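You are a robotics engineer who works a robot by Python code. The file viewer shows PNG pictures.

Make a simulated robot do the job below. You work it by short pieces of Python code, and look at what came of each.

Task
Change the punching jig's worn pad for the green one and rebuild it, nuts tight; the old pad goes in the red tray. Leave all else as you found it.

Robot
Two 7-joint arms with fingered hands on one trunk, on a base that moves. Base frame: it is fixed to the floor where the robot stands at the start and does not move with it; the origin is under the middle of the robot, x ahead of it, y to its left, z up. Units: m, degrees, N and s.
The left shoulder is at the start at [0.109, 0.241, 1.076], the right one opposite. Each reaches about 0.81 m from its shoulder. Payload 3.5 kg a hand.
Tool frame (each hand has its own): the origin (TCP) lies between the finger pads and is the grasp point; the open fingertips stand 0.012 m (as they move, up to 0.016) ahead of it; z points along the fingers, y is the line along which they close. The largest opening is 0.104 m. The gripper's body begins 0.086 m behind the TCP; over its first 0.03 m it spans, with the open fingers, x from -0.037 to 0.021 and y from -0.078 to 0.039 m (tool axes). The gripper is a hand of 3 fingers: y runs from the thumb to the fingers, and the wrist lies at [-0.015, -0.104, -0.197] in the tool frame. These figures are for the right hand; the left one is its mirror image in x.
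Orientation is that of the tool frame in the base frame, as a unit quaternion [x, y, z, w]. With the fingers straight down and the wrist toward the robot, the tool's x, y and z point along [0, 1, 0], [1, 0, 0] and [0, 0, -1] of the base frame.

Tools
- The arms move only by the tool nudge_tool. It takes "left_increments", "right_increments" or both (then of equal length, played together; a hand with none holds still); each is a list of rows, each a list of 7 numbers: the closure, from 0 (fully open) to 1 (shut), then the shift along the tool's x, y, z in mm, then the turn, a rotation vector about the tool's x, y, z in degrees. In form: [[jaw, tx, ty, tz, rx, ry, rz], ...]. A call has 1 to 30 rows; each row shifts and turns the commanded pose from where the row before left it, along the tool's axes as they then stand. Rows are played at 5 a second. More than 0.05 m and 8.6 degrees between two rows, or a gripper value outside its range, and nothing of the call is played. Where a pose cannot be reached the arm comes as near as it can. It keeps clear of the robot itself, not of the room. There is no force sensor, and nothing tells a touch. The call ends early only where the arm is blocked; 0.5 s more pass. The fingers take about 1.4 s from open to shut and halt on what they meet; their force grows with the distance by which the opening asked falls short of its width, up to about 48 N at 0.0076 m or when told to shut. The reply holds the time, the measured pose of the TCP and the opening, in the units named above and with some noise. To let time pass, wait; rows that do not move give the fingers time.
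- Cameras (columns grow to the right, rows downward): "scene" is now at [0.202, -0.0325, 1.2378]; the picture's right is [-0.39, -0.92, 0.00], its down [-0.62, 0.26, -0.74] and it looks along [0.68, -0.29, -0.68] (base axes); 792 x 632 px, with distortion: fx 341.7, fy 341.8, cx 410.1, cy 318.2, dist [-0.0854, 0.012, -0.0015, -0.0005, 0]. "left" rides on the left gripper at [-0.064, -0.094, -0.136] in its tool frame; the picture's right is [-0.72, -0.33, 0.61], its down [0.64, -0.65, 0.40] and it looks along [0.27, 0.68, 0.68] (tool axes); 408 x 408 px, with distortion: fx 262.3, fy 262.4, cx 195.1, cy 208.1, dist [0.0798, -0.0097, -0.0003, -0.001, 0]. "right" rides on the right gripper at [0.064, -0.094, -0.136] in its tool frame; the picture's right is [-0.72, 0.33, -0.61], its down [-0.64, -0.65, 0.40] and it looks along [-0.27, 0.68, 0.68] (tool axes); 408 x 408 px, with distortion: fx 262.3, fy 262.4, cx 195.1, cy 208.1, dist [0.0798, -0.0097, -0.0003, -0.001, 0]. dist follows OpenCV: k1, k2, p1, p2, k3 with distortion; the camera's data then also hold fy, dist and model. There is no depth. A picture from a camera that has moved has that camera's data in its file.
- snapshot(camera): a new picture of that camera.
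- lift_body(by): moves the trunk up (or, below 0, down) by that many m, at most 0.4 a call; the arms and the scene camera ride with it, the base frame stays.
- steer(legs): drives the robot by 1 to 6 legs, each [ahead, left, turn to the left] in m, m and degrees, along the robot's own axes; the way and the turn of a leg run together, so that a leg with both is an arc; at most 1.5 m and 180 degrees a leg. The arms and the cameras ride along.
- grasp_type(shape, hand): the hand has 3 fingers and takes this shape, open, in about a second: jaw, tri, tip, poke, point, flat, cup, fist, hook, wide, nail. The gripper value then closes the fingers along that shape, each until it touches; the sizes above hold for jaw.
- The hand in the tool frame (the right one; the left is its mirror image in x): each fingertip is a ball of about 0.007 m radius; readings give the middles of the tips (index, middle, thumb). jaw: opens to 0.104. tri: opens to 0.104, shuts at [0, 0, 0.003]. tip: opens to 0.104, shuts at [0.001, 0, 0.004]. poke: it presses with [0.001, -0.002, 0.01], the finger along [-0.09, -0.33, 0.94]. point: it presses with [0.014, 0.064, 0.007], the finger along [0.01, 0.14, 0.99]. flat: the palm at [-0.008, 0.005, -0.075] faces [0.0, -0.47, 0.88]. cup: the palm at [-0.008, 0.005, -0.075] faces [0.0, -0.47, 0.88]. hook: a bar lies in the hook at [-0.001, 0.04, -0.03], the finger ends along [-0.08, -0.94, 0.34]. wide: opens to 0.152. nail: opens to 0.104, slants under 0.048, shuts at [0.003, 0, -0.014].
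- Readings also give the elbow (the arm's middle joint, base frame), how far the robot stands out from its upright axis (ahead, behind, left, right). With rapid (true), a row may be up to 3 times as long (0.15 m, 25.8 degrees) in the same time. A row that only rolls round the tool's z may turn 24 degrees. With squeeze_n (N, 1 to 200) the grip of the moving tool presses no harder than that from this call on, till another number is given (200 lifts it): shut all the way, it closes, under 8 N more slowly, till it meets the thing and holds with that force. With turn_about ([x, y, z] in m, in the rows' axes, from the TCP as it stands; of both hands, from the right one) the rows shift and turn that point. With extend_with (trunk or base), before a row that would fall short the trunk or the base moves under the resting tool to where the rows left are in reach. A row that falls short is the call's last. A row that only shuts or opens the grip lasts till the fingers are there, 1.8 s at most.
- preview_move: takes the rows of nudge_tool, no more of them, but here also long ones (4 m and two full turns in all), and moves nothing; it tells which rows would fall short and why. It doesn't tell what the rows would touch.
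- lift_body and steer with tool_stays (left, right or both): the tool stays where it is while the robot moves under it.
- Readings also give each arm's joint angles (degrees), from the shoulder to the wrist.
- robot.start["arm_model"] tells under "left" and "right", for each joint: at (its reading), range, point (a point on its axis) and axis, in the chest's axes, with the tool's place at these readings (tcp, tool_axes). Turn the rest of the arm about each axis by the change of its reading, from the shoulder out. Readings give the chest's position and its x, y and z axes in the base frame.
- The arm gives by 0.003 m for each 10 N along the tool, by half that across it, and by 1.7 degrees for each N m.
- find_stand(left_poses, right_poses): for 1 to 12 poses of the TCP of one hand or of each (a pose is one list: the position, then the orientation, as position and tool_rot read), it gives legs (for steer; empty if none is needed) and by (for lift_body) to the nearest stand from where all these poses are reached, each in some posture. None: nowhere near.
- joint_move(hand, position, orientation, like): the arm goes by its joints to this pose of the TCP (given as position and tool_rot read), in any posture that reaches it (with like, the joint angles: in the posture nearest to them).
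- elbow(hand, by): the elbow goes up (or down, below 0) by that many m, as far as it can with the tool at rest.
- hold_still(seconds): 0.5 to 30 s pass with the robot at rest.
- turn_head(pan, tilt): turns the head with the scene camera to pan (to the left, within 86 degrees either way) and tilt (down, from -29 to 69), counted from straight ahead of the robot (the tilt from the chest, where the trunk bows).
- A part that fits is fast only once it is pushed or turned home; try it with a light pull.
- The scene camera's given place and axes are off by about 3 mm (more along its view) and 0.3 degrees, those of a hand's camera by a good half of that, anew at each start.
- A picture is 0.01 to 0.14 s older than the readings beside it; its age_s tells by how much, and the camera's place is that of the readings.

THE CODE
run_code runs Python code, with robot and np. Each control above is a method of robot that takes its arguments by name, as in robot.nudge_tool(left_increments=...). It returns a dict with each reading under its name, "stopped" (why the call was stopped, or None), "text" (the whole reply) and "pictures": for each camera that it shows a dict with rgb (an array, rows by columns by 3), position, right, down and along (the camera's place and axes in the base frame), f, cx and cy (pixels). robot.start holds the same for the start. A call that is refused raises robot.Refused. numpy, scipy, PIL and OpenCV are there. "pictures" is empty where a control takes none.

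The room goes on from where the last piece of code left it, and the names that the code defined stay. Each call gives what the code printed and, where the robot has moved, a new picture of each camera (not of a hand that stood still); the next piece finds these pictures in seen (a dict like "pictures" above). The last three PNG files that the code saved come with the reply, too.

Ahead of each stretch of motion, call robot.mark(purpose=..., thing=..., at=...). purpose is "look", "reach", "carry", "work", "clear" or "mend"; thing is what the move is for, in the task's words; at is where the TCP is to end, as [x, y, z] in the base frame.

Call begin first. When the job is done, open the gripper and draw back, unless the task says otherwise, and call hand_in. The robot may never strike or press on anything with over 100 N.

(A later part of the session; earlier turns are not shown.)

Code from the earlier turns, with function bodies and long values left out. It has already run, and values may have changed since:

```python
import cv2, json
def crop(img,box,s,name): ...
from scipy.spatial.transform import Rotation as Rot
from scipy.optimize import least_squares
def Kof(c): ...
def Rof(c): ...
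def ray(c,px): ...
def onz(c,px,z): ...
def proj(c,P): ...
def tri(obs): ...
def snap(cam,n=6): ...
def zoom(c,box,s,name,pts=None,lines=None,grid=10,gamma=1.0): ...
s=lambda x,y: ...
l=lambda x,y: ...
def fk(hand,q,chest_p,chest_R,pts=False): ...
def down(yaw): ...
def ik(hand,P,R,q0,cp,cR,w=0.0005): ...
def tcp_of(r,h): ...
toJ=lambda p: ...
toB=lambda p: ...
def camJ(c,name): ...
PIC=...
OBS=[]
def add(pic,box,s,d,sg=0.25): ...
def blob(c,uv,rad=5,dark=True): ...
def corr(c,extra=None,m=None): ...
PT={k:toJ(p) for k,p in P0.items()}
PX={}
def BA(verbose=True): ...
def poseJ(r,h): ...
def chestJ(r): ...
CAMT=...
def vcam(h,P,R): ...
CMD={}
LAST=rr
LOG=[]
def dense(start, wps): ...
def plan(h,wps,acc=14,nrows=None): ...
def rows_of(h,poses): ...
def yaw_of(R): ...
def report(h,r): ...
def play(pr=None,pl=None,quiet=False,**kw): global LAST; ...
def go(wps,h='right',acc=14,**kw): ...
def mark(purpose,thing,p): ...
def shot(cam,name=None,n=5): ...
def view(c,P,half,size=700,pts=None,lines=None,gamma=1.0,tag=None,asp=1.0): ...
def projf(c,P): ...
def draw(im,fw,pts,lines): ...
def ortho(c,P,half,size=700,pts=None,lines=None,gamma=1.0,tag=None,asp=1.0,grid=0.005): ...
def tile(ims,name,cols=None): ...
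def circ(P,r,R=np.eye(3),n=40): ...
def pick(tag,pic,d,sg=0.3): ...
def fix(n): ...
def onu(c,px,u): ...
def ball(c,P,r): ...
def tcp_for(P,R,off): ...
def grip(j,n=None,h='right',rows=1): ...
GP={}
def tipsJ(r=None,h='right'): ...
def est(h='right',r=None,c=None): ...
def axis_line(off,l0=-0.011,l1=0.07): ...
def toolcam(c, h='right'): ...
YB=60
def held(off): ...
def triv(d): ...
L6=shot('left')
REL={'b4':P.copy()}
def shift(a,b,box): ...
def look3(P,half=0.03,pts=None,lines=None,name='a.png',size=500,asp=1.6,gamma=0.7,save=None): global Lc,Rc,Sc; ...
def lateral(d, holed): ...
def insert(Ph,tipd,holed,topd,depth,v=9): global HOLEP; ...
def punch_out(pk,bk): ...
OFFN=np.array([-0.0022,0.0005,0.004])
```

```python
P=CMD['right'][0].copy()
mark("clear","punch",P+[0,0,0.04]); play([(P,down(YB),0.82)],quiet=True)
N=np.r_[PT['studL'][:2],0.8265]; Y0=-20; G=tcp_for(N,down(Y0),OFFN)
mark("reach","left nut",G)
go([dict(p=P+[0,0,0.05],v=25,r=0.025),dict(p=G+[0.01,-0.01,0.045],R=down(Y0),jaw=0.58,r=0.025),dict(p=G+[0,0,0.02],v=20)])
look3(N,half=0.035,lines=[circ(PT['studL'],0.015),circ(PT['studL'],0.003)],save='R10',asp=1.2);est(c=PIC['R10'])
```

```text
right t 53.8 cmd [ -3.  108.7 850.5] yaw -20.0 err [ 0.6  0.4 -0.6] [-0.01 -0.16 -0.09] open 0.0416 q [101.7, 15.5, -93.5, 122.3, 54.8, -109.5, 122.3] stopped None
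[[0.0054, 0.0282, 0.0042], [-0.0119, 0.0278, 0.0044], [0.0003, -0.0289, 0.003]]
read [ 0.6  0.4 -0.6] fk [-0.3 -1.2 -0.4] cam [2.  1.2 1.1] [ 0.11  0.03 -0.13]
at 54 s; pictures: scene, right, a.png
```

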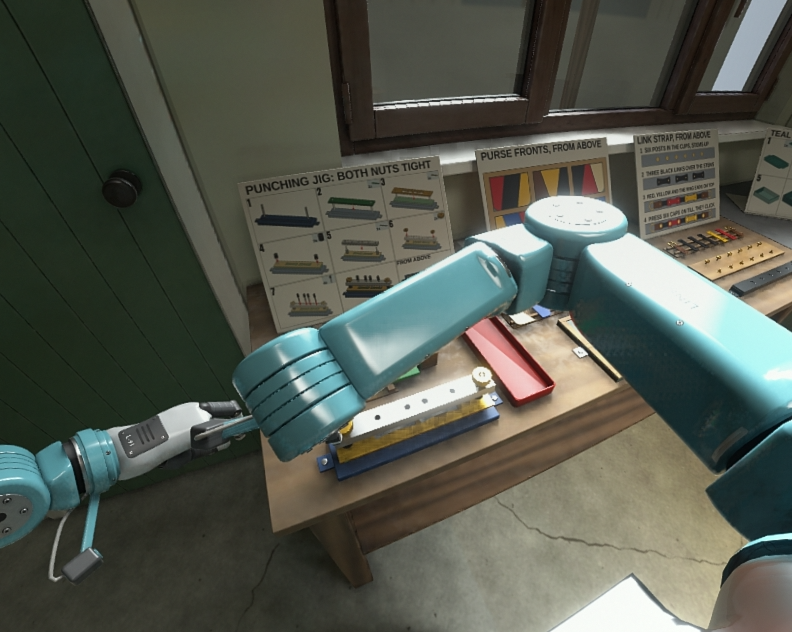

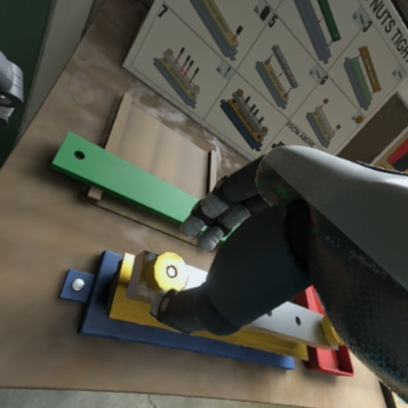

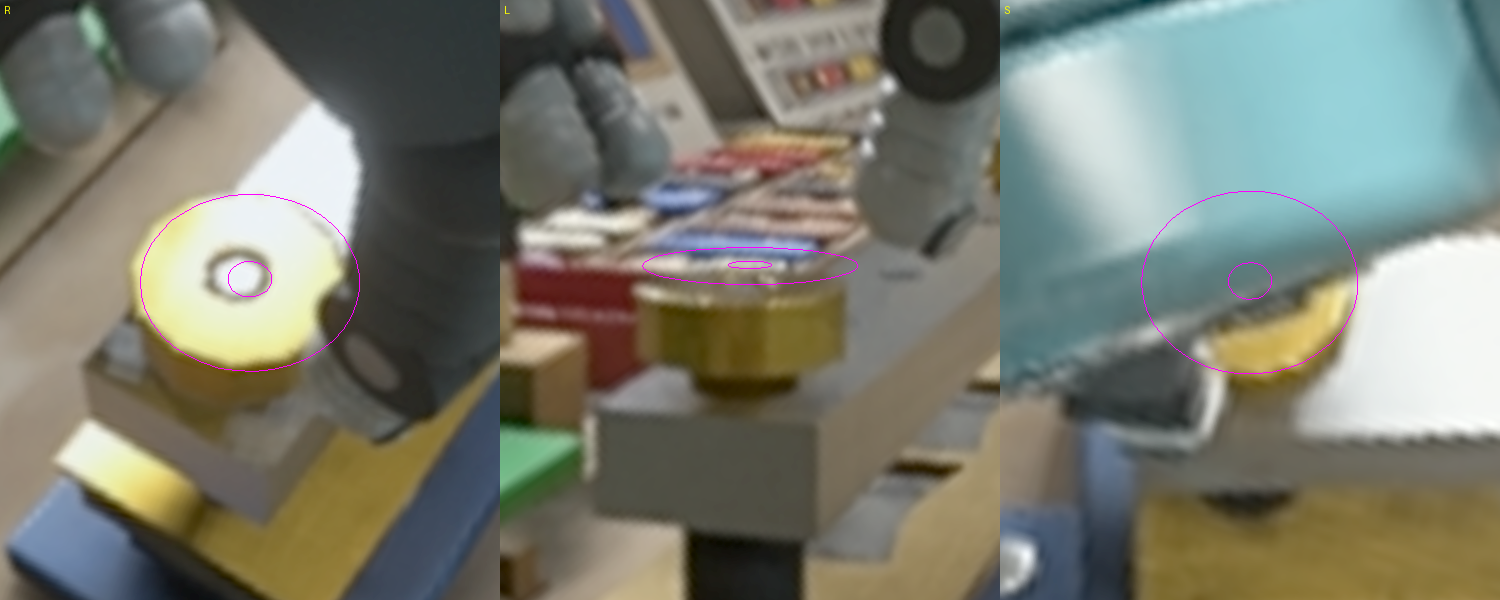

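```python
def cmdcam(c,cmd,w=0.7):
    d=dict(c);p=cmd[0]+cmd[1]@CAMT['right'][0];M=cmd[1]@CAMT['right'][1];R=Rof(c)
    d['position']=w*p+(1-w)*c['position'];M=R@Rot.from_rotvec(w*Rot.from_matrix(R.T@M).as_rotvec()).as_matrix();d['right'],d['down'],d['along']=M.T;d['raw']=c;return d
rl=[x for x in LOG if x[0]=='right']
for n,i in(('R2',0),('R3',2),('R4',3),('R5',4)): PIC[n]['cmd']=rl[i][1]
for n in list(PIC):
    if 'cmd' in PIC[n] and 'raw' not in PIC[n]: PIC[n]=cmdcam(PIC[n],PIC[n]['cmd']); PX.pop(n,None)
pick('R','R10',dict(studL=(239,275)),0.25)
c=corr(PIC['R10']);OBS.append(('gL','R10',blob(c,projf(c,PT['gL'])[0],7),0.2))
for n,ks in(('R9',('gL','gR','b1','b2')),('Hb2',('gL','gR','b1')),('Hb1',('gL','gR')),('R3',('gR',)),('R4',('gR','b1','b2','b3','b4')),('R8',('gL','gR'))):
    c=corr(PIC[n])
    for k in ks:
        u0=projf(c,PT[k])[0];D=np.linalg.norm(PT[k]-c['position']);uv=blob(c,u0,int(round(0.0045*262/D*1.25+1.2)));print(n,k,(uv-u0).round(1),end='; ')
        if np.linalg.norm(uv-u0)<2.5: OBS.append((k,n,uv,0.2))
BA(verbose=('studL','studR','gL','gR','b1','b2','b3','b4','p1','p2','p3','p4','h4'))
for n in PX:
    if 'cmd' in PIC[n]:
        c=corr(PIC[n],PX[n],np.zeros(6));cm=PIC[n]['cmd'];Rt=Rof(c)@CAMT['right'][1].T;print(n,((c['position']-Rt@CAMT['right'][0]-cm[0])*1e3).round(1),Rot.from_matrix(Rt@cm[1].T).as_rotvec(degrees=True).round(2))
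def gray(c):
    g=cv2.cvtColor(c['rgb'],cv2.COLOR_RGB2GRAY).astype(np.float32);g=np.log(g+8);g=g-cv2.GaussianBlur(g,(0,0),6);return np.clip(128+g*150,0,255).astype(np.uint8)
REF={}
def mkref(n,mask):
    c=fix(n);g=gray(c);p=cv2.goodFeaturesToTrack(g,250,0.02,7,mask=mask)[:,0];X=[]
    for uv in p:
        o,d=ray(c,uv);t=[(0.33-o[0])/d[0] if d[0]>0 else 9,2.0]
        if d[2]<0:
            tt=(0.745-o[2])/d[2];q=o+d*tt;t.append(tt if(q[0]>-0.07 and q[1]<0.235) else -o[2]/d[2])
        X.append(o+d*min(t))
    REF[c['name']]=(c,g,p,np.array(X))
m=np.zeros((408,408),np.uint8);m[8:-8,8:-8]=255;cv2.fillPoly(m,[np.array([[0,160],[110,135],[200,190],[240,270],[200,315],[100,300],[0,400]])],0);cv2.fillPoly(m,[np.array([[110,0],[300,0],[300,170],[250,280],[205,280],[215,60]])],0)
mkref('L2',m)
m=np.zeros((632,792),np.uint8);m[10:335,20:440]=255;m[10:200,440:780]=255;m[470:600,260:500]=255;m[380:480,262:330]=255
mkref('S1',m)
def reloc(c,verbose=False):
    c0,g0,p,X=REF[c['name']];g=gray(c)
    q,s_,er=cv2.calcOpticalFlowPyrLK(g0,g,p.astype(np.float32),None,winSize=(15,15),maxLevel=2);b,_,_=cv2.calcOpticalFlowPyrLK(g,g0,q,None,winSize=(15,15),maxLevel=2)
    ok=(s_[:,0]>0)&(np.linalg.norm(b-p,axis=1)<0.15)&(er[:,0]<12)
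    def mk(x): d=corr(c0,None,x);d['rgb']=c['rgb'];return d
    f=lambda x:np.r_[((projf(mk(x),X[ok])-q[ok])/0.15).ravel(),x/np.array([.002]*3+[.006]*3)]
    x=least_squares(f,np.zeros(6),x_scale=1e-3,loss='soft_l1').x;x=least_squares(f,x,x_scale=1e-3,loss='cauchy').x
    if verbose: print(c['name'],ok.sum(),(x[:3]*1e3).round(2),np.degrees(x[3:]).round(3),np.median(np.abs(f(x)[:-6]))*0.15)
    return mk(x)
reloc(Lc,True);reloc(Sc,True);reloc(L6,True)
def shot(cam,name=None,n=5):
    c=camJ(snap(cam,n),cam)
    if cam=='right':
        c['cmd']=list(CMD['right']);c=cmdcam(c,c['cmd'])
        if name: PIC[name]=c
        return corr(c)
    if name: PIC[name]=c
    return reloc(c)
look3(N,half=0.035,lines=[circ(PT['studL'],0.015),circ(PT['studL'],0.003)]+[ball(Lc,t,.007) for t in tipsJ()],asp=1.2)
```

```text
R9 gL [ 0.2 -0.5]; R9 gR [-0.5 -0.1]; R9 b1 [-0.2 -0.1]; R9 b2 [-0.1 -0. ]; Hb2 gL [-0.5 -1.8]; Hb2 gR [-0.8 -0.5]; Hb2 b1 [-0.4 -0.5]; Hb1 gL [-0.3 -0.7]; Hb1 gR [-0.6  0. ]; R3 gR [-0.  0.]; R4 gR [-0.1  0.2]; R4 b1 [-0.3 -0.1]; R4 b2 [-0.2  0.1]; R4 b3 [-0.2  0. ]; R4 b4 [-0.3  0.1]; R8 gL [-0.9 -1.6]; R8 gR [-0.5  3.2]; rms 0.4731961479860286
scene [2.27 1.61 0.75] [0.24 0.08 0.33]
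right [ 0.96 -0.29  0.34] [ 0.03 -0.16  0.04]
left [ 0.31  0.86 -2.91] [-0.06  0.06  0.07]
b1 [121.3 -77.9 776.5] [0.4 0.5 1. ]
b2 [153.1 -78.2 776.5] [0.4 0.5 1. ]
b3 [185.1 -78.5 776.5] [0.5 0.5 1.1]
b4 [217.1 -78.9 776.5] [0.5 0.5 1.1]
gL [112.  183.3 762.5] [0.4 0.4 1. ]
gR [107.4 -32.4 762.4] [0.4 0.4 1. ]
h4 [ -0.1 -63.3 804. ] [0.5 0.5 0.3]
p1 [ -3.9  56.7 849.7] [0.4 0.4 1. ]
p2 [ -3.9  11.8 849.3] [0.5 0.4 1. ]
p3 [ -4.6 -15.  849.5] [0.5 0.4 1. ]
p4 [ -4.9 -59.7 849.6] [0.5 0.5 1. ]
studL [ -3.2 106.4 831.6] [0.4 0.4 0.9]
studR [  -5.9 -109.   831.2] [0.5 0.5 1.1]
Hb1 [0.4 0.3 0.1] [-0.04  0.01 -0.  ]
Hb2 [ 0.6 -0.4 -0.8] [-0.14  0.02 -0.1 ]
R10 [0.7 0.7 0.2] [ 0.04 -0.01 -0.04]
R2 [-0.  -0.2  0.3] [ 0.02 -0.    0.01]
R3 [-0.3  0.6  0.1] [ 0.    0.03 -0.01]
R4 [0.2 0.5 0.6] [ 0.01 -0.03  0.01]
R5 [-0.3 -0.1  0.7] [0.08 0.06 0.03]
R7 [-0.5 -1.2 -0.1] [-0.07  0.03 -0.04]
R8 [-0.  -0.1  0.1] [-0.06  0.07  0.02]
R9 [-0.5  0.1 -0.2] [-0.    0.05  0.01]
left 75 [-0.7   1.48 -0.1 ] [0.368 0.281 0.092] 0.1352858347045327
scene 170 [-0.13 -0.02  0.36] [0.029 0.002 0.025] 0.014329165161697688
left 96 [-0.01 -0.07 -0.11] [-0.034  0.017 -0.046] 0.05044662130159594
[[0.0054, 0.0282, 0.0042], [-0.0119, 0.0278, 0.0044], [0.0003, -0.0289, 0.003]]
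at 54 s; pictures: a.png
```

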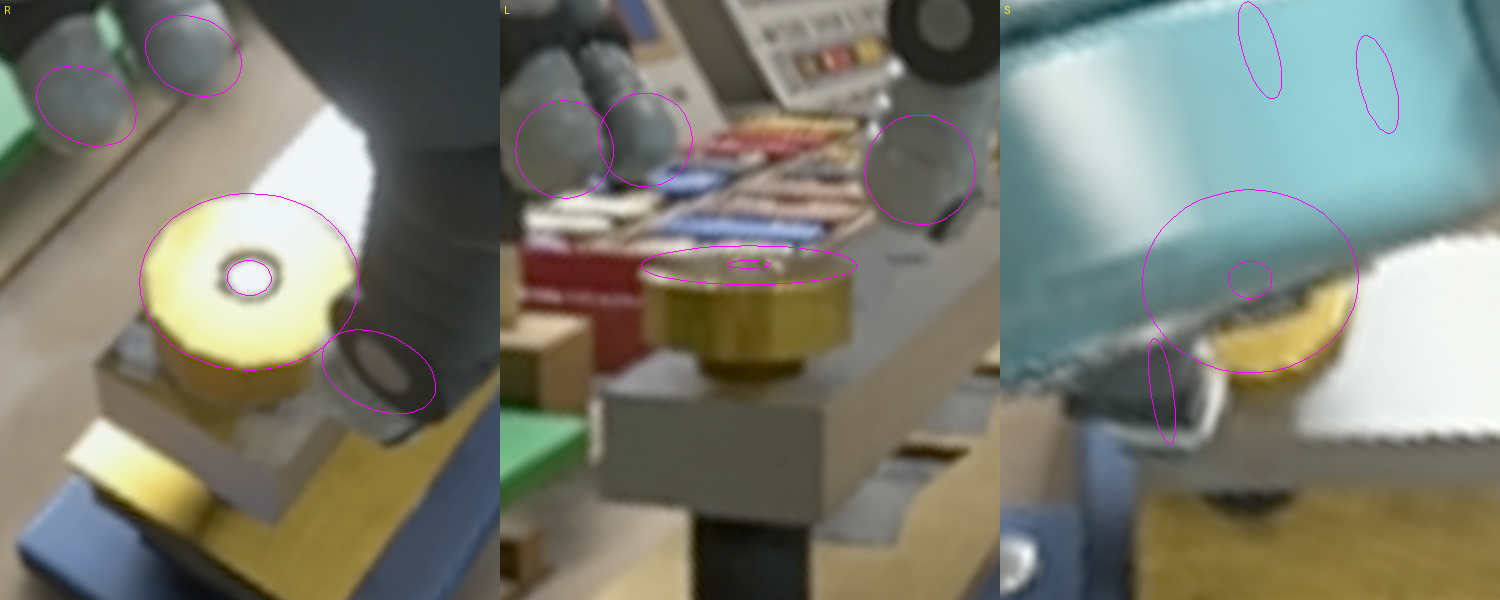

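```python
OBS[:]=[o for o in OBS if o[0]!='h4']; PT['h4']=np.r_[PT['p4'][:2],0.8165]
Lnut0=Lc;Rnut0=Rc
def stroke_poses(N,y0,y1,dz,j0,j1=None,vmax=16,acc=6,off=None):
    off=OFFN if off is None else off
    A=abs(y1-y0);s_=np.linspace(0,A,400);v=np.minimum(vmax,np.sqrt(2*acc*np.minimum(s_,A-s_)+1));T=np.r_[0,np.cumsum(np.diff(s_)/((v[1:]+v[:-1])/2))];n=int(np.ceil(T[-1]))
    fr=np.interp(np.arange(1,n+1)/n*T[-1],T,s_)/A
    return [(tcp_for(np.array(N)+[0,0,dz*f],down(y0+(y1-y0)*f),off),down(y0+(y1-y0)*f),j0 if j1 is None else j1) for f in fr]
N=np.r_[PT['studL'][:2],0.8265]
go([dict(p=tcp_for(N,down(Y0),OFFN),jaw=0.62,v=12)])
mark("work","left nut",tcp_for(N,down(160),OFFN))
grip(1.0,35)
look3(N,half=0.035,asp=1.2,name='b.png');Lg=Lc;Rg=Rc
play(stroke_poses(N,Y0,160,0.001,1.0,vmax=14,acc=4))
look3(N,half=0.035,lines=[circ(PT['studL'],0.015),circ(PT['studL'],0.003)],asp=1.2)
```

```text
right t 54.7 cmd [ -2.9 108.6 830.5] yaw -20.0 err [ 1.3 -0.3 -2. ] [-0.01 -0.16  0.01] open 0.0398 q [104.7, 14.9, -100.0, 122.1, 55.3, -104.2, 126.1] stopped None
right t 56.2 cmd [ -2.9 108.6 830.5] yaw -20.0 err [ 1.3  2.1 -1.2] [ 0.15 -0.17  0.01] open 0.0193 q [104.8, 14.7, -100.8, 121.7, 55.1, -103.3, 126.4] stopped None
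tips [[0.0048, 0.0166, 0.0037], [-0.0107, 0.017, 0.0033], [0.0013, -0.0176, 0.0036]]
[[0.0048, 0.0166, 0.0037], [-0.0107, 0.017, 0.0033], [0.0013, -0.0176, 0.0036]]
right t 60.0 cmd [ -3.5 104.1 831.5] yaw 160.0 err [-1.5 -2.5 -1.5] [-0.22  0.26  0.01] open 0.0181 q [102.6, 16.6, -96.7, 79.0, 126.4, -88.7, -100.3] stopped None
[[0.0039, 0.016, 0.0041], [-0.0114, 0.0179, 0.0027], [0.0016, -0.0166, 0.0023]]
at 60 s; pictures: scene, right, b.png, a.png
```

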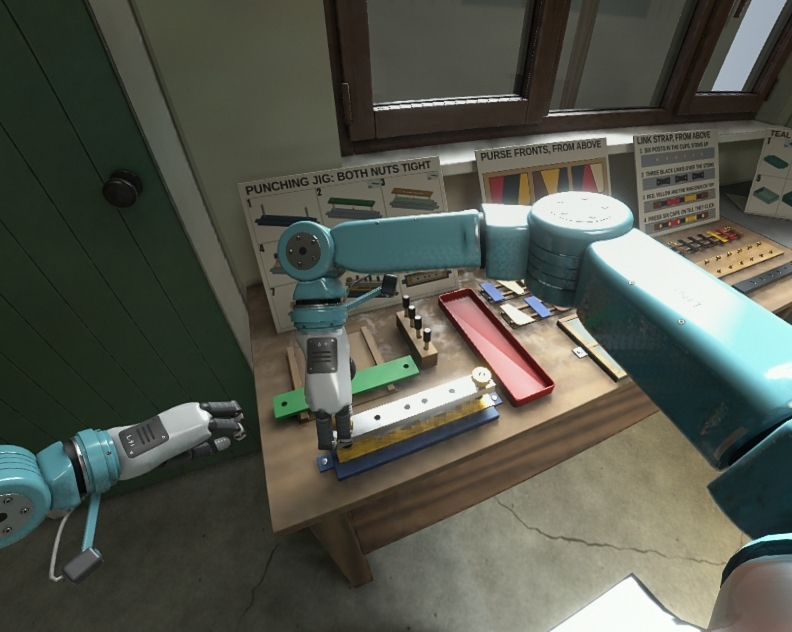

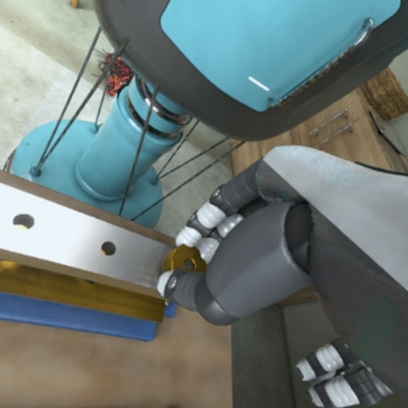

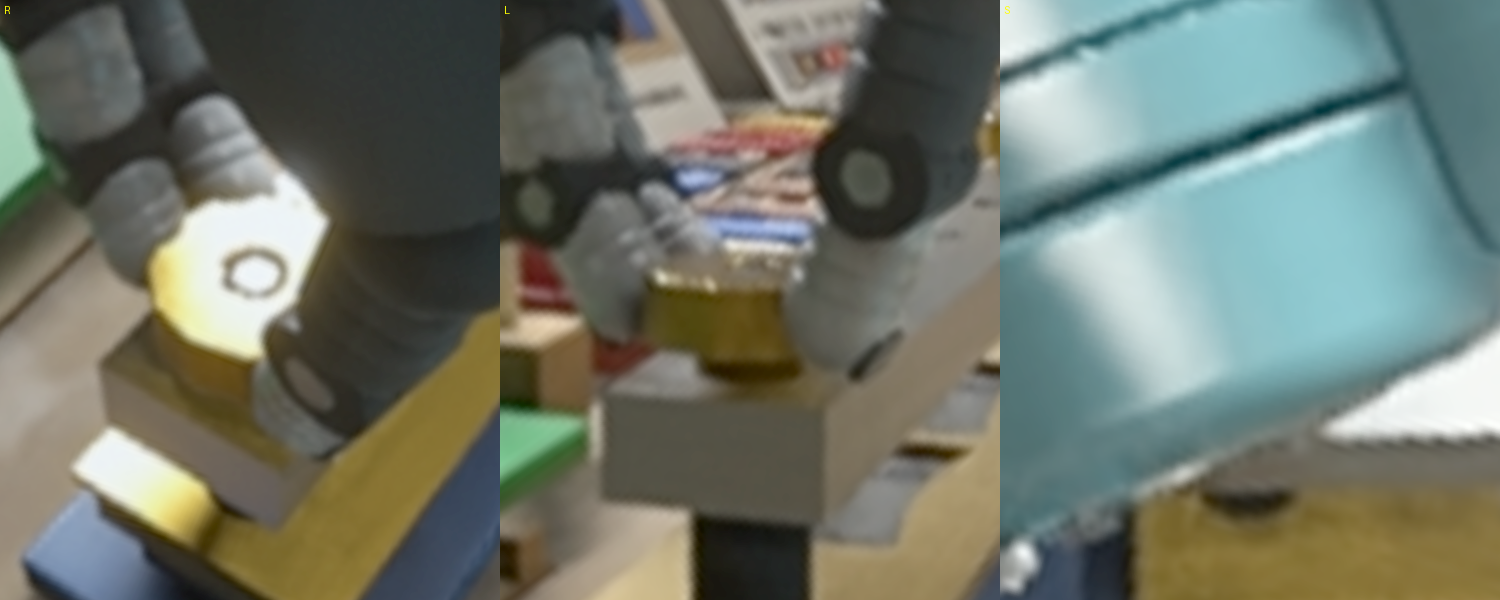

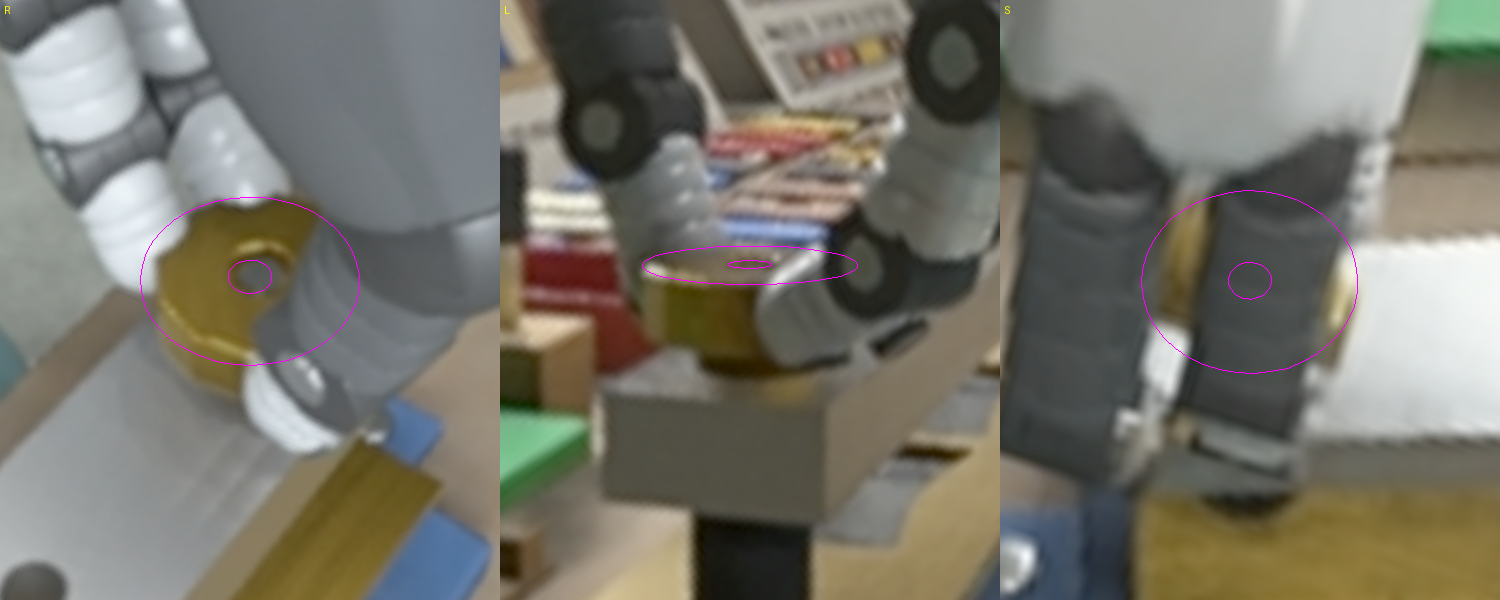

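```python
OFFN=np.array([-0.001,0.0003,0.004])
N=np.r_[PT['studL'][:2],0.8275]
pp=[(CMD['right'][0],CMD['right'][1],0.63)]+stroke_poses(N,160,-30,0,0.63,vmax=22,acc=7)
play(pp)
look3(N,half=0.035,lines=[circ(PT['studL'],0.015),circ(PT['studL'],0.003)],asp=1.2,save='R11')
P=np.r_[PT['studL'][:2],0.822]
tile([view(c,P,0.022,700,gamma=0.6,asp=0.8) for c in(Lnut0,Lc)]+[view(c,P+[0,0,.008],0.02,700,gamma=1.0,asp=0.8) for c in(Rnut0,Rc)],'b.png',2)
```

```text
right t 64.2 cmd [ -2.9 107.4 831.5] yaw -30.0 err [0.7 0.8 0.1] [-0.16  0.03 -0.14] open 0.0385 q [111.0, 10.4, -104.9, 118.1, 64.5, -102.5, 137.5] stopped None
[[0.0061, 0.0263, 0.004], [-0.0121, 0.0256, 0.004], [0.0002, -0.0271, 0.003]]
at 64 s; pictures: scene, right, a.png, b.png
```

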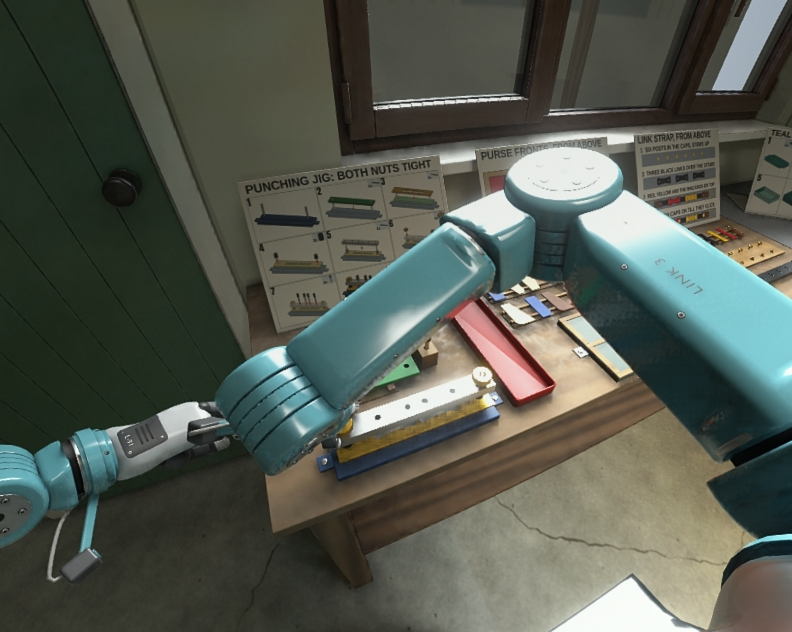

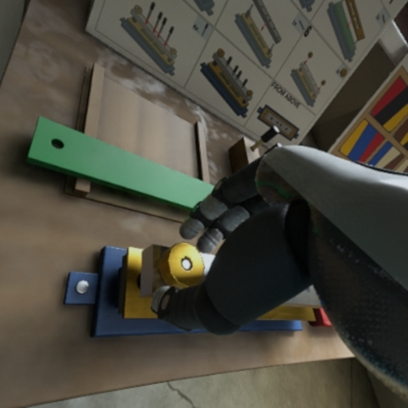

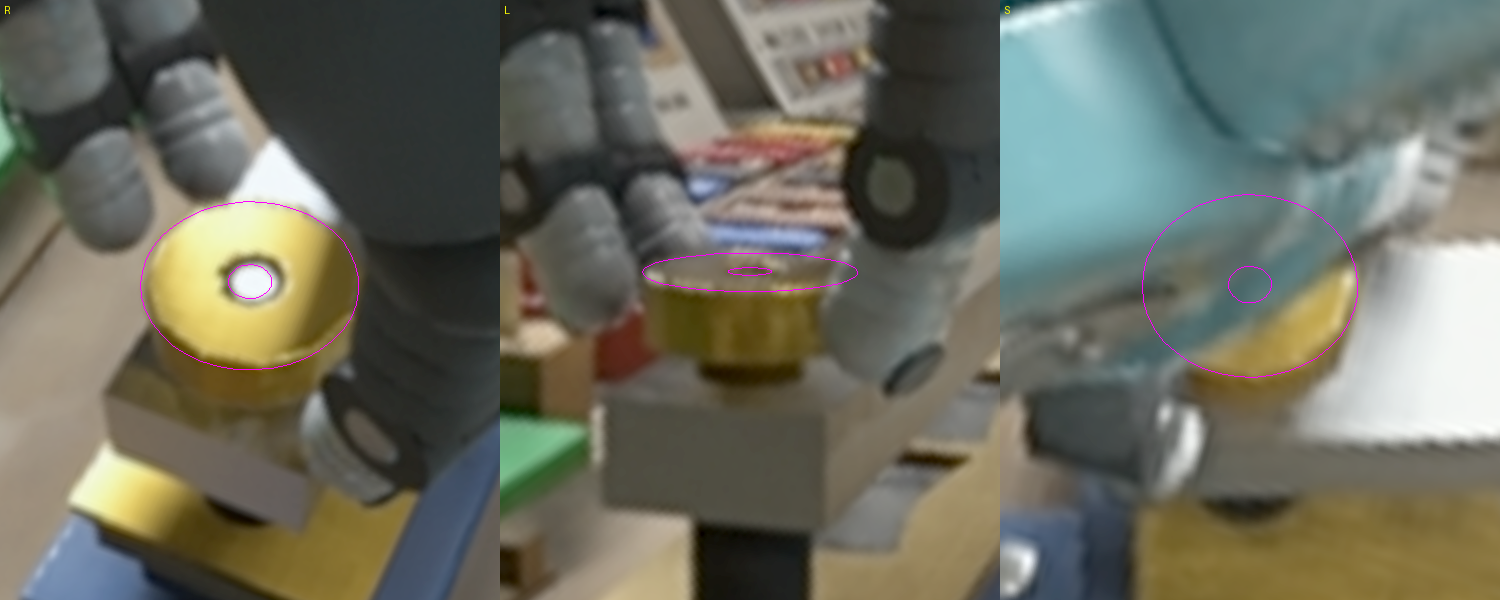

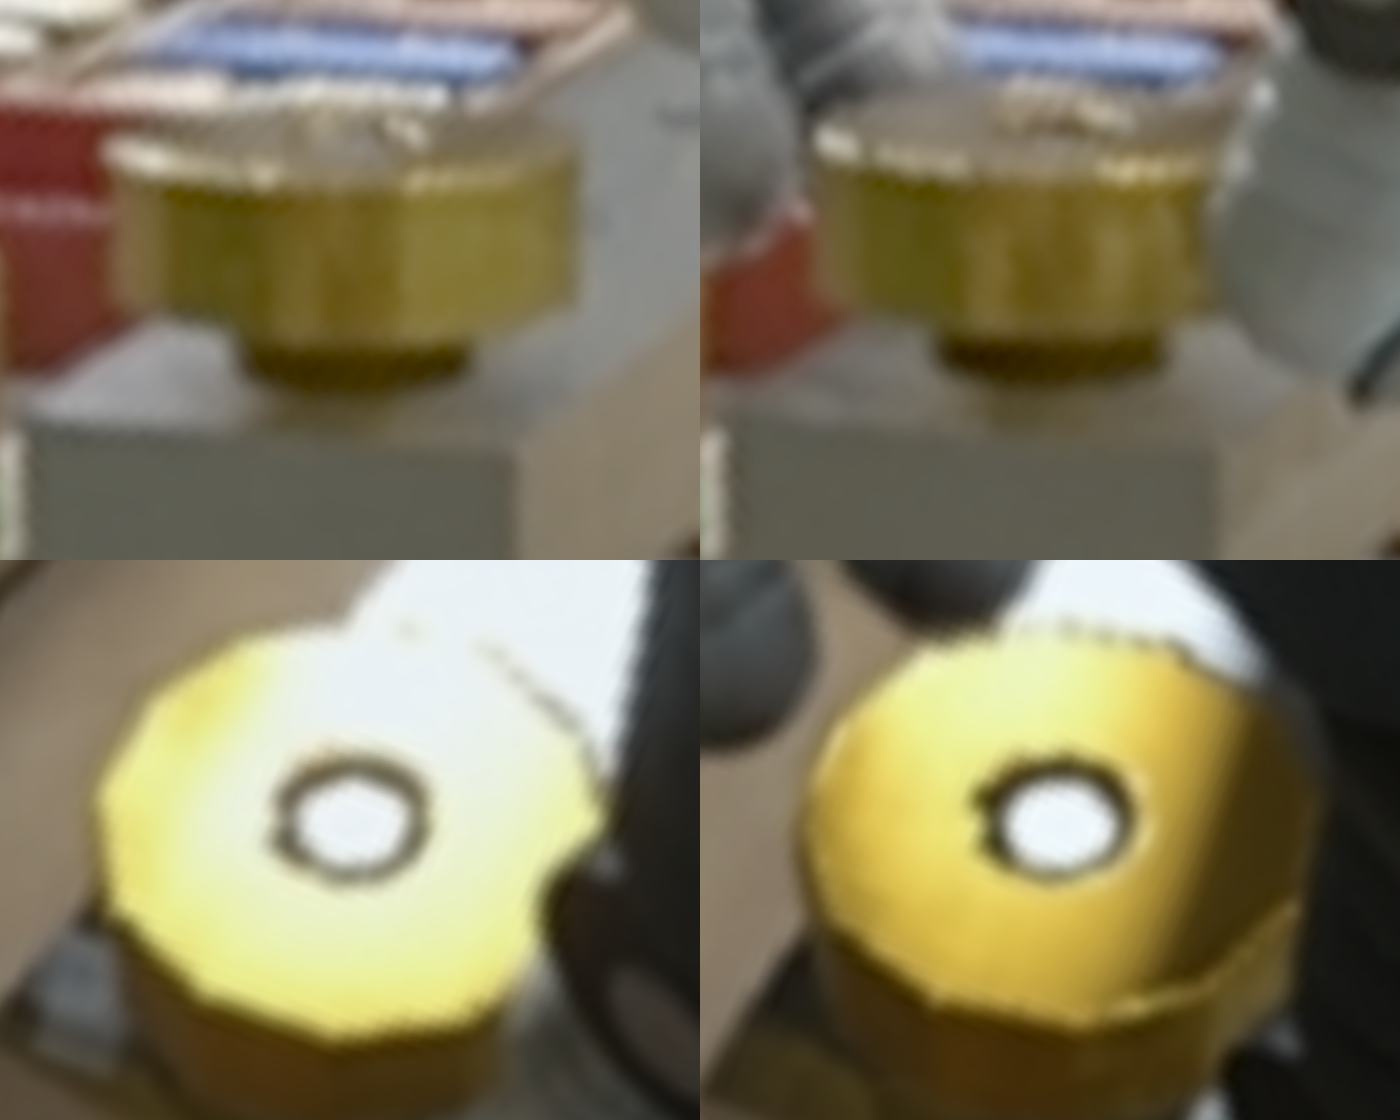

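```python
TURN={'L':180.}
N=np.r_[PT['studL'][:2],0.8275]
pp=[(CMD['right'][0],CMD['right'][1],1.0)]+stroke_poses(N,-30,190,0.003,1.0,vmax=20,acc=6)
print(robot.preview_move(right_increments=rows_of('right',pp))['text'])
play(pp,squeeze_n=15);TURN['L']+=220
def nutlook(k='studL',name='a.png'):
    global Rc,Lc,Sc
    Rc=shot('right');Lc=shot('left');Sc=shot('scene');P=np.r_[PT[k][:2],0.824]
    tile([view(c,P+dz,0.025,500,gamma=0.65,lines=[circ(PT[k],0.015),circ(PT[k],0.003)],tag=t) for c,t,dz in((Rc,'R',[0,0,.005]),(Lc,'L',0),(Sc,'S',0))],name);print(LAST['right_fingertips'])
nutlook()
```

```text
every row is in reach
right fingertips at the last pose, as now bent (base frame): [[0.638, -0.12, 0.83], [0.638, -0.102, 0.83], [0.691, -0.116, 0.831]]
right t 68.9 cmd [ -2.7 105.4 834.5] yaw -170.0 err [-0.7 -1.8 -2.1] [-0.16  0.38  0.14] open 0.0205 q [104.5, 6.5, -100.2, 70.9, 123.6, -102.7, -125.0] stopped None
[[0.0056, 0.0155, 0.0045], [-0.011, 0.018, 0.004], [0.0005, -0.0191, 0.0019]]
at 69 s; pictures: scene, right, a.png
```

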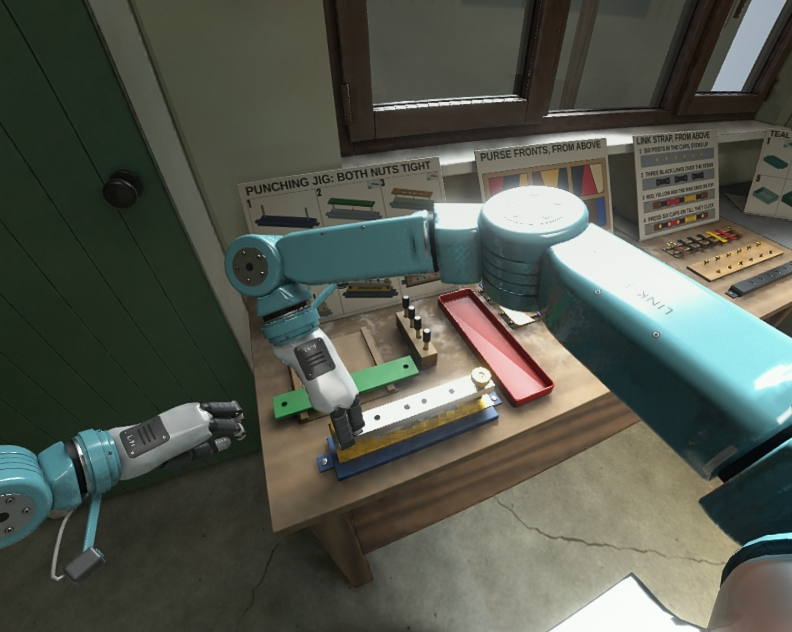

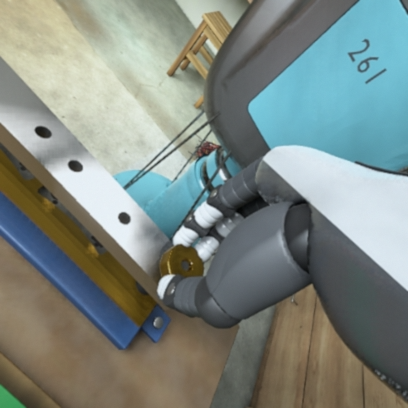

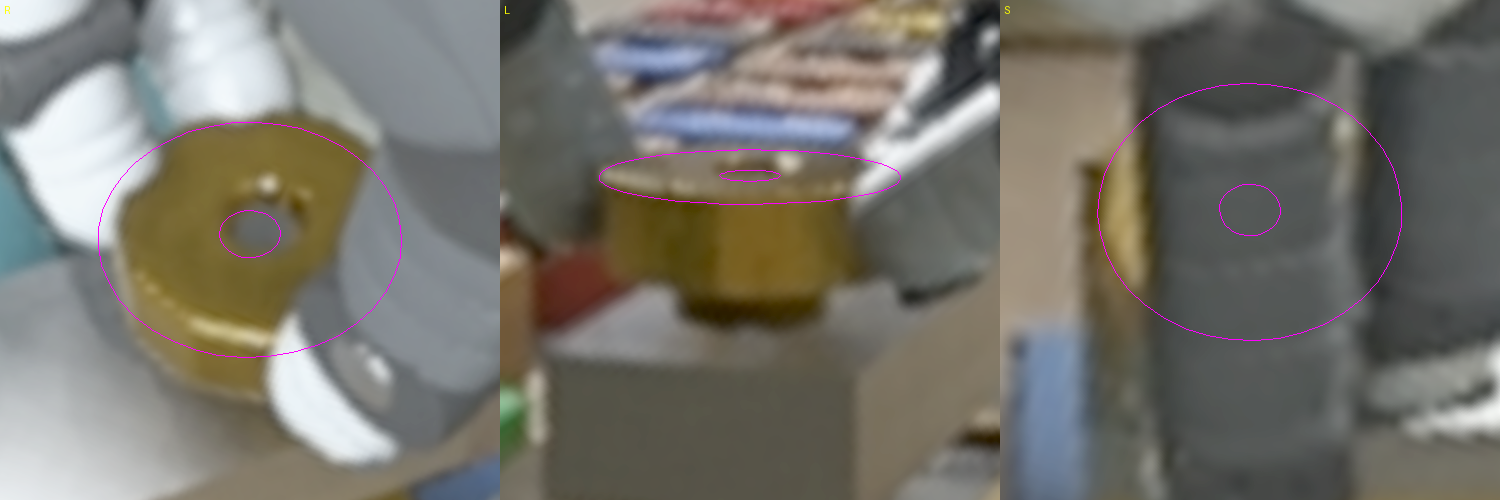

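```python
def nutprof(c,k='studL'):
    P=np.r_[PT[k][:2],0];a=P-c['position'];a[2]=0;a/=np.linalg.norm(a);rt=np.cross(a,[0,0,1.]);zs=np.arange(0.812,0.850,0.0001)
    out=0
    for s_ in np.linspace(-0.004,0.004,9):
        Q=P-a*0.0135+rt*s_+np.outer(zs,[0,0,1]);uv=projf(c,Q).astype(np.float32);out=out+cv2.remap(c['rgb'].astype(np.float32),uv[None,:,0],uv[None,:,1],cv2.INTER_CUBIC)[0]/9
    y=(out[:,0]-out[:,2])/(out.sum(1)+20);i=np.where(y>0.6*y[:300].max())[0];i=i[i<300];return round(zs[i[0]]*1e3,1),round(zs[i[-1]]*1e3,1)
print(nutprof(Lnut0),nutprof(Lc))
def cycle(k,key,ya,yb,z,dz,sq=15):
    N=np.r_[PT[k][:2],z]; ycur=YCUR[0]
    p0=CMD['right'][0]+CMD['right'][1]@OFFN
    pp=[(CMD['right'][0],CMD['right'][1],0.63)]+stroke_poses(np.r_[N[:2],p0[2]],ycur,ya,z-p0[2],0.63,vmax=23,acc=8)
    pp+=[(pp[-1][0],pp[-1][1],1.0)]+stroke_poses(N,ya,yb,dz,1.0,vmax=22,acc=8)
    play(pp,squeeze_n=sq); YCUR[0]=yb; TURN[key]+=yb-ya; print(len(pp),'rows; turned',TURN[key])
YCUR=[190]
cycle('studL','L',-30,190,0.828,0.003);nutlook();print(nutprof(Lc))
```

```text
(np.float64(817.8), np.float64(830.4)) (np.float64(819.8), np.float64(831.9))
right t 77.5 cmd [ -2.7 105.4 835. ] yaw -170.0 err [ 1.6 -0.7 -1.4] [0.03 0.25 0.14] open 0.0231 q [105.6, 6.3, -101.2, 70.9, 124.9, -102.1, -125.3] stopped None
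28 rows; turned 620.0
[[0.0066, 0.0174, 0.0044], [-0.0113, 0.018, 0.0039], [0.0001, -0.0181, 0.0034]]
(np.float64(820.5), np.float64(832.6))
at 77 s; pictures: scene, a.png
```

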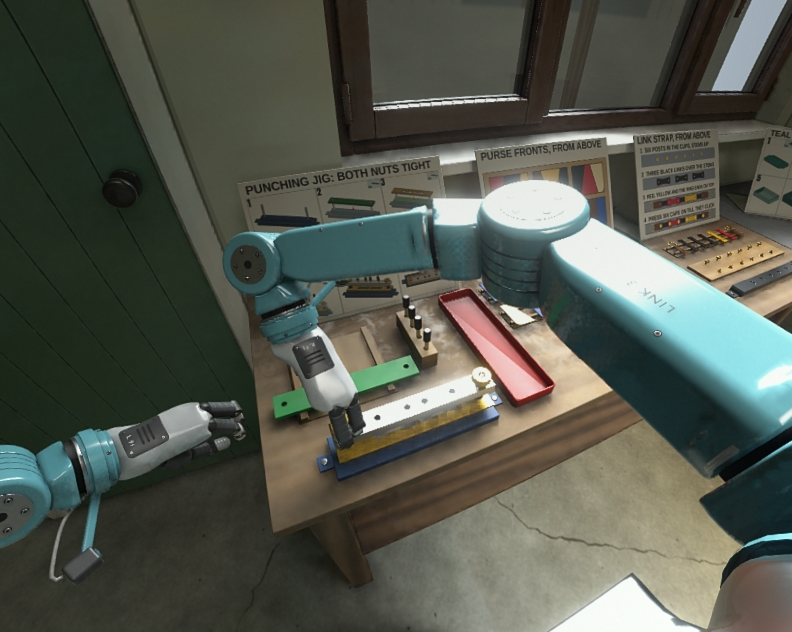

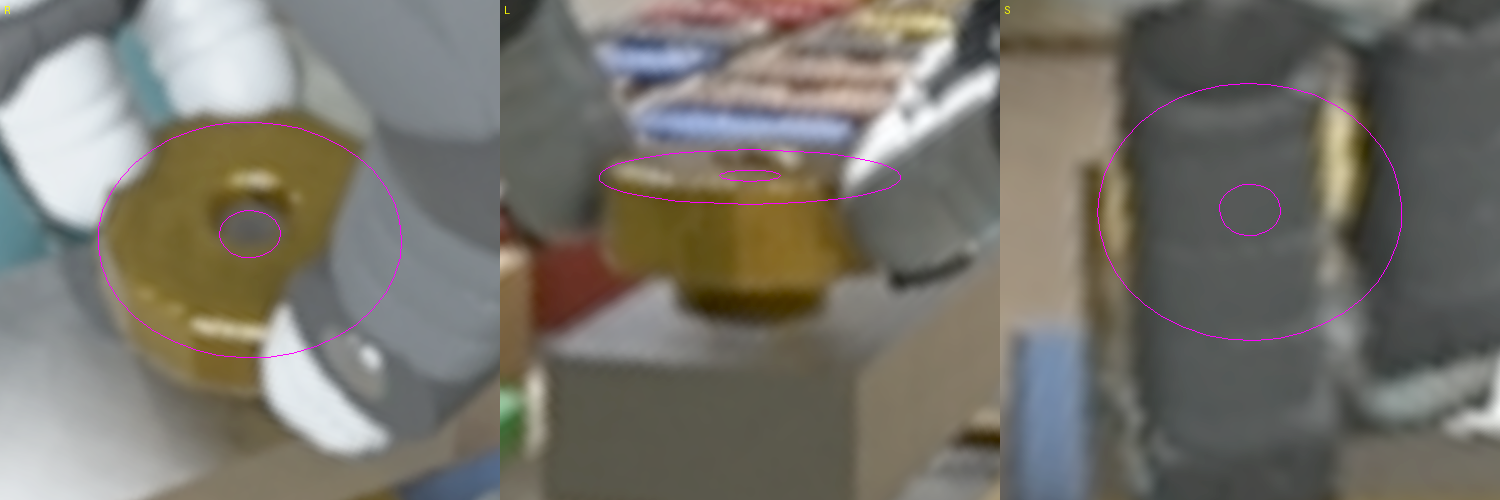

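```python
for i in range(3):
    z=0.8260+TURN['L']/360*0.00125
    cycle('studL','L',-30,190,z,0.0035);nutlook();lo,hi=nutprof(Lc);ex=830.4+TURN['L']/360*1.25
    print(lo,hi,'expected',round(ex,1))
    if abs(hi-ex)>0.8: break
```

```text
right t 85.9 cmd [ -2.7 105.4 835.7] yaw -170.0 err [ 1.5 -1.1 -2.4] [ 0.13  0.19 -0.18] open 0.0208 q [105.3, 6.7, -100.6, 71.1, 124.4, -102.2, -125.0] stopped None
28 rows; turned 840.0
[[0.0072, 0.0164, 0.0043], [-0.0117, 0.0182, 0.0036], [0.0001, -0.0181, 0.0034]]
821.6 833.2 expected 833.3
right t 94.4 cmd [ -2.7 105.4 836.4] yaw -170.0 err [ 1.5 -1.2 -1.2] [-0.13  0.22 -0.02] open 0.0202 q [104.7, 6.6, -99.5, 70.9, 123.6, -103.3, -124.7] stopped None
28 rows; turned 1060.0
[[0.0072, 0.0164, 0.0043], [-0.01, 0.0186, 0.0046], [0.0, -0.018, 0.0027]]
822.6 834.1 expected 834.1
right t 103.2 cmd [ -2.7 105.4 837.2] yaw -170.0 err [ 1.2 -1.6 -1.8] [-0.16  0.38 -0.18] open 0.0213 q [104.1, 6.6, -98.7, 70.5, 123.0, -104.0, -124.5] stopped None
28 rows; turned 1280.0
[[0.0057, 0.0165, 0.004], [-0.0109, 0.019, 0.0037], [0.0002, -0.0175, 0.0024]]
823.2 834.9 expected 834.8
at 103 s; pictures: scene, a.png
```

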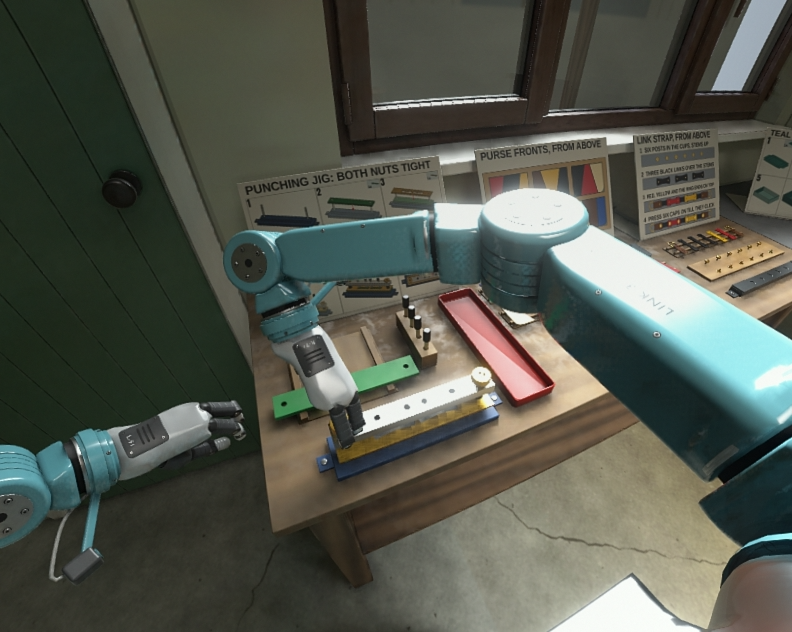

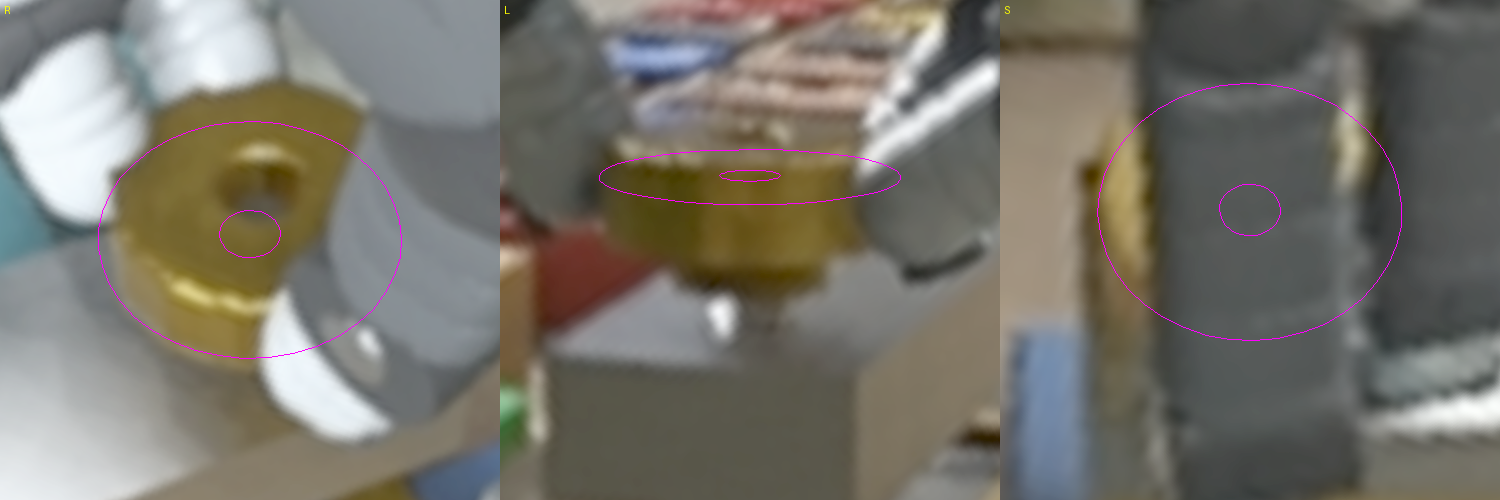

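```python
def nutprof(c,k='studL',zmax=0.856):
    P=np.r_[PT[k][:2],0];a=P-c['position'];a[2]=0;a/=np.linalg.norm(a);rt=np.cross(a,[0,0,1.]);zs=np.arange(0.812,zmax,0.0001)
    out=0
    for s_ in np.linspace(-0.004,0.004,9):
        Q=P-a*0.0135+rt*s_+np.outer(zs,[0,0,1]);uv=projf(c,Q).astype(np.float32);out=out+cv2.remap(c['rgb'].astype(np.float32),uv[None,:,0],uv[None,:,1],cv2.INTER_CUBIC)[0]/9
    y=(out[:,0]+out[:,1]-2*out[:,2])/(out.sum(1)+20);m=np.argmax(np.convolve(y,np.ones(80),'same'));th=0.6*y[m-30:m+30].mean();a_=b_=m
    while a_>0 and y[a_]>th:a_-=1
    while b_<len(y)-1 and y[b_]>th:b_+=1
    return round(zs[a_]*1e3,1),round(zs[b_]*1e3,1)
print(nutprof(Lnut0),nutprof(Lc)); H0=nutprof(Lc)[1]-TURN['L']/360*1.25
for i in range(6):
    z=0.8260+TURN['L']/360*0.00125
    cycle('studL','L',-30,190,z,0.0035);nutlook();lo,hi=nutprof(Lc);ex=H0+TURN['L']/360*1.25
    print(lo,hi,'expected',round(ex,1))
    if abs(hi-ex)>0.7: break
```

```text
(np.float64(817.3), np.float64(830.7)) (np.float64(823.0), np.float64(835.2))
right t 111.7 cmd [ -2.7 105.4 837.9] yaw -170.0 err [ 1.8 -0.8 -1.3] [-0.22  0.29 -0.02] open 0.0199 q [104.6, 6.3, -99.4, 70.3, 123.6, -103.7, -124.8] stopped None
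28 rows; turned 1500.0
[[0.007, 0.0172, 0.0042], [-0.0111, 0.0185, 0.0058], [-0.0009, -0.0177, 0.0034]]
824.2 835.5 expected 836.0
right t 120.2 cmd [ -2.7 105.4 838.7] yaw -170.0 err [ 2.  -1.  -2.5] [-0.35  0.1  -0.02] open 0.0214 q [105.1, 6.3, -100.2, 70.6, 124.0, -103.1, -124.9] stopped None
28 rows; turned 1720.0
[[0.007, 0.0172, 0.0042], [-0.0114, 0.0199, 0.0033], [-0.0013, -0.0176, 0.0021]]
824.3 835.3 expected 836.7
at 120 s; pictures: scene, a.png
```

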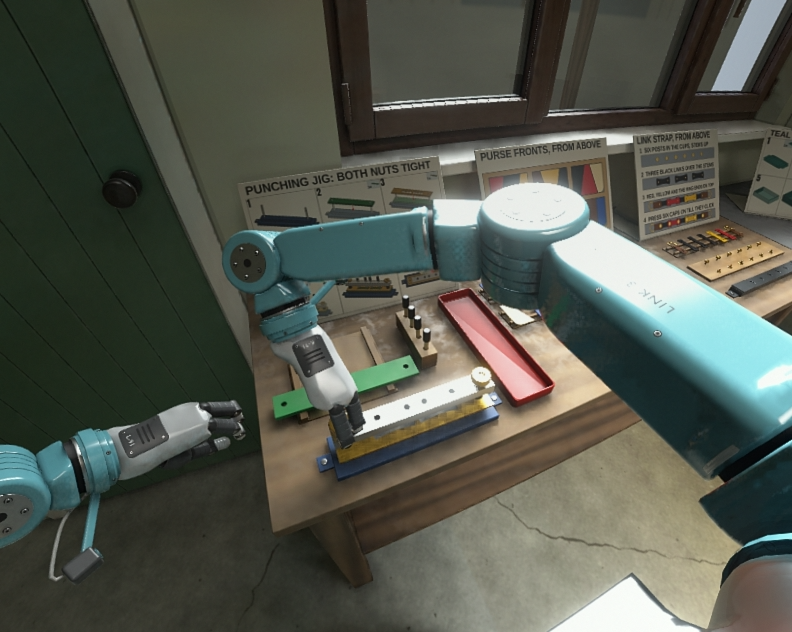

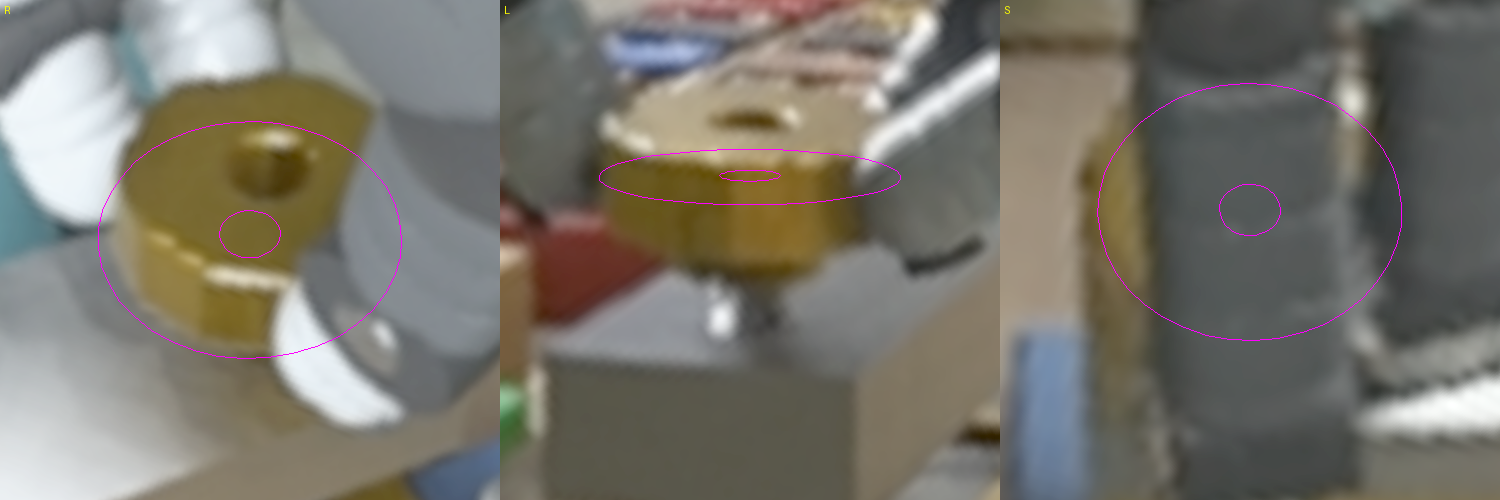

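```python
N=CMD['right'][0]+CMD['right'][1]@OFFN+[0.0016,-0.0012,0]
go([dict(p=tcp_for(N,down(193),OFFN),R=down(193),v=8,r=0.002),dict(p=tcp_for(N+[0,0,0.004],down(200),OFFN),R=down(200),v=10)],acc=6)
nutlook();print(nutprof(Lc))
```

```text
right t 121.9 cmd [ -0.9 104.3 842.7] yaw -160.0 err [ 0.6 -1.8 -2.9] [-0.14  0.21 -0.05] open 0.0218 q [105.4, 3.9, -100.0, 69.5, 121.2, -107.4, -132.6] stopped None
[[0.007, 0.0172, 0.0042], [-0.0114, 0.0199, 0.0033], [-0.0013, -0.0176, 0.0021]]
(np.float64(826.7), np.float64(837.9))
at 122 s; pictures: scene, right, a.png
```

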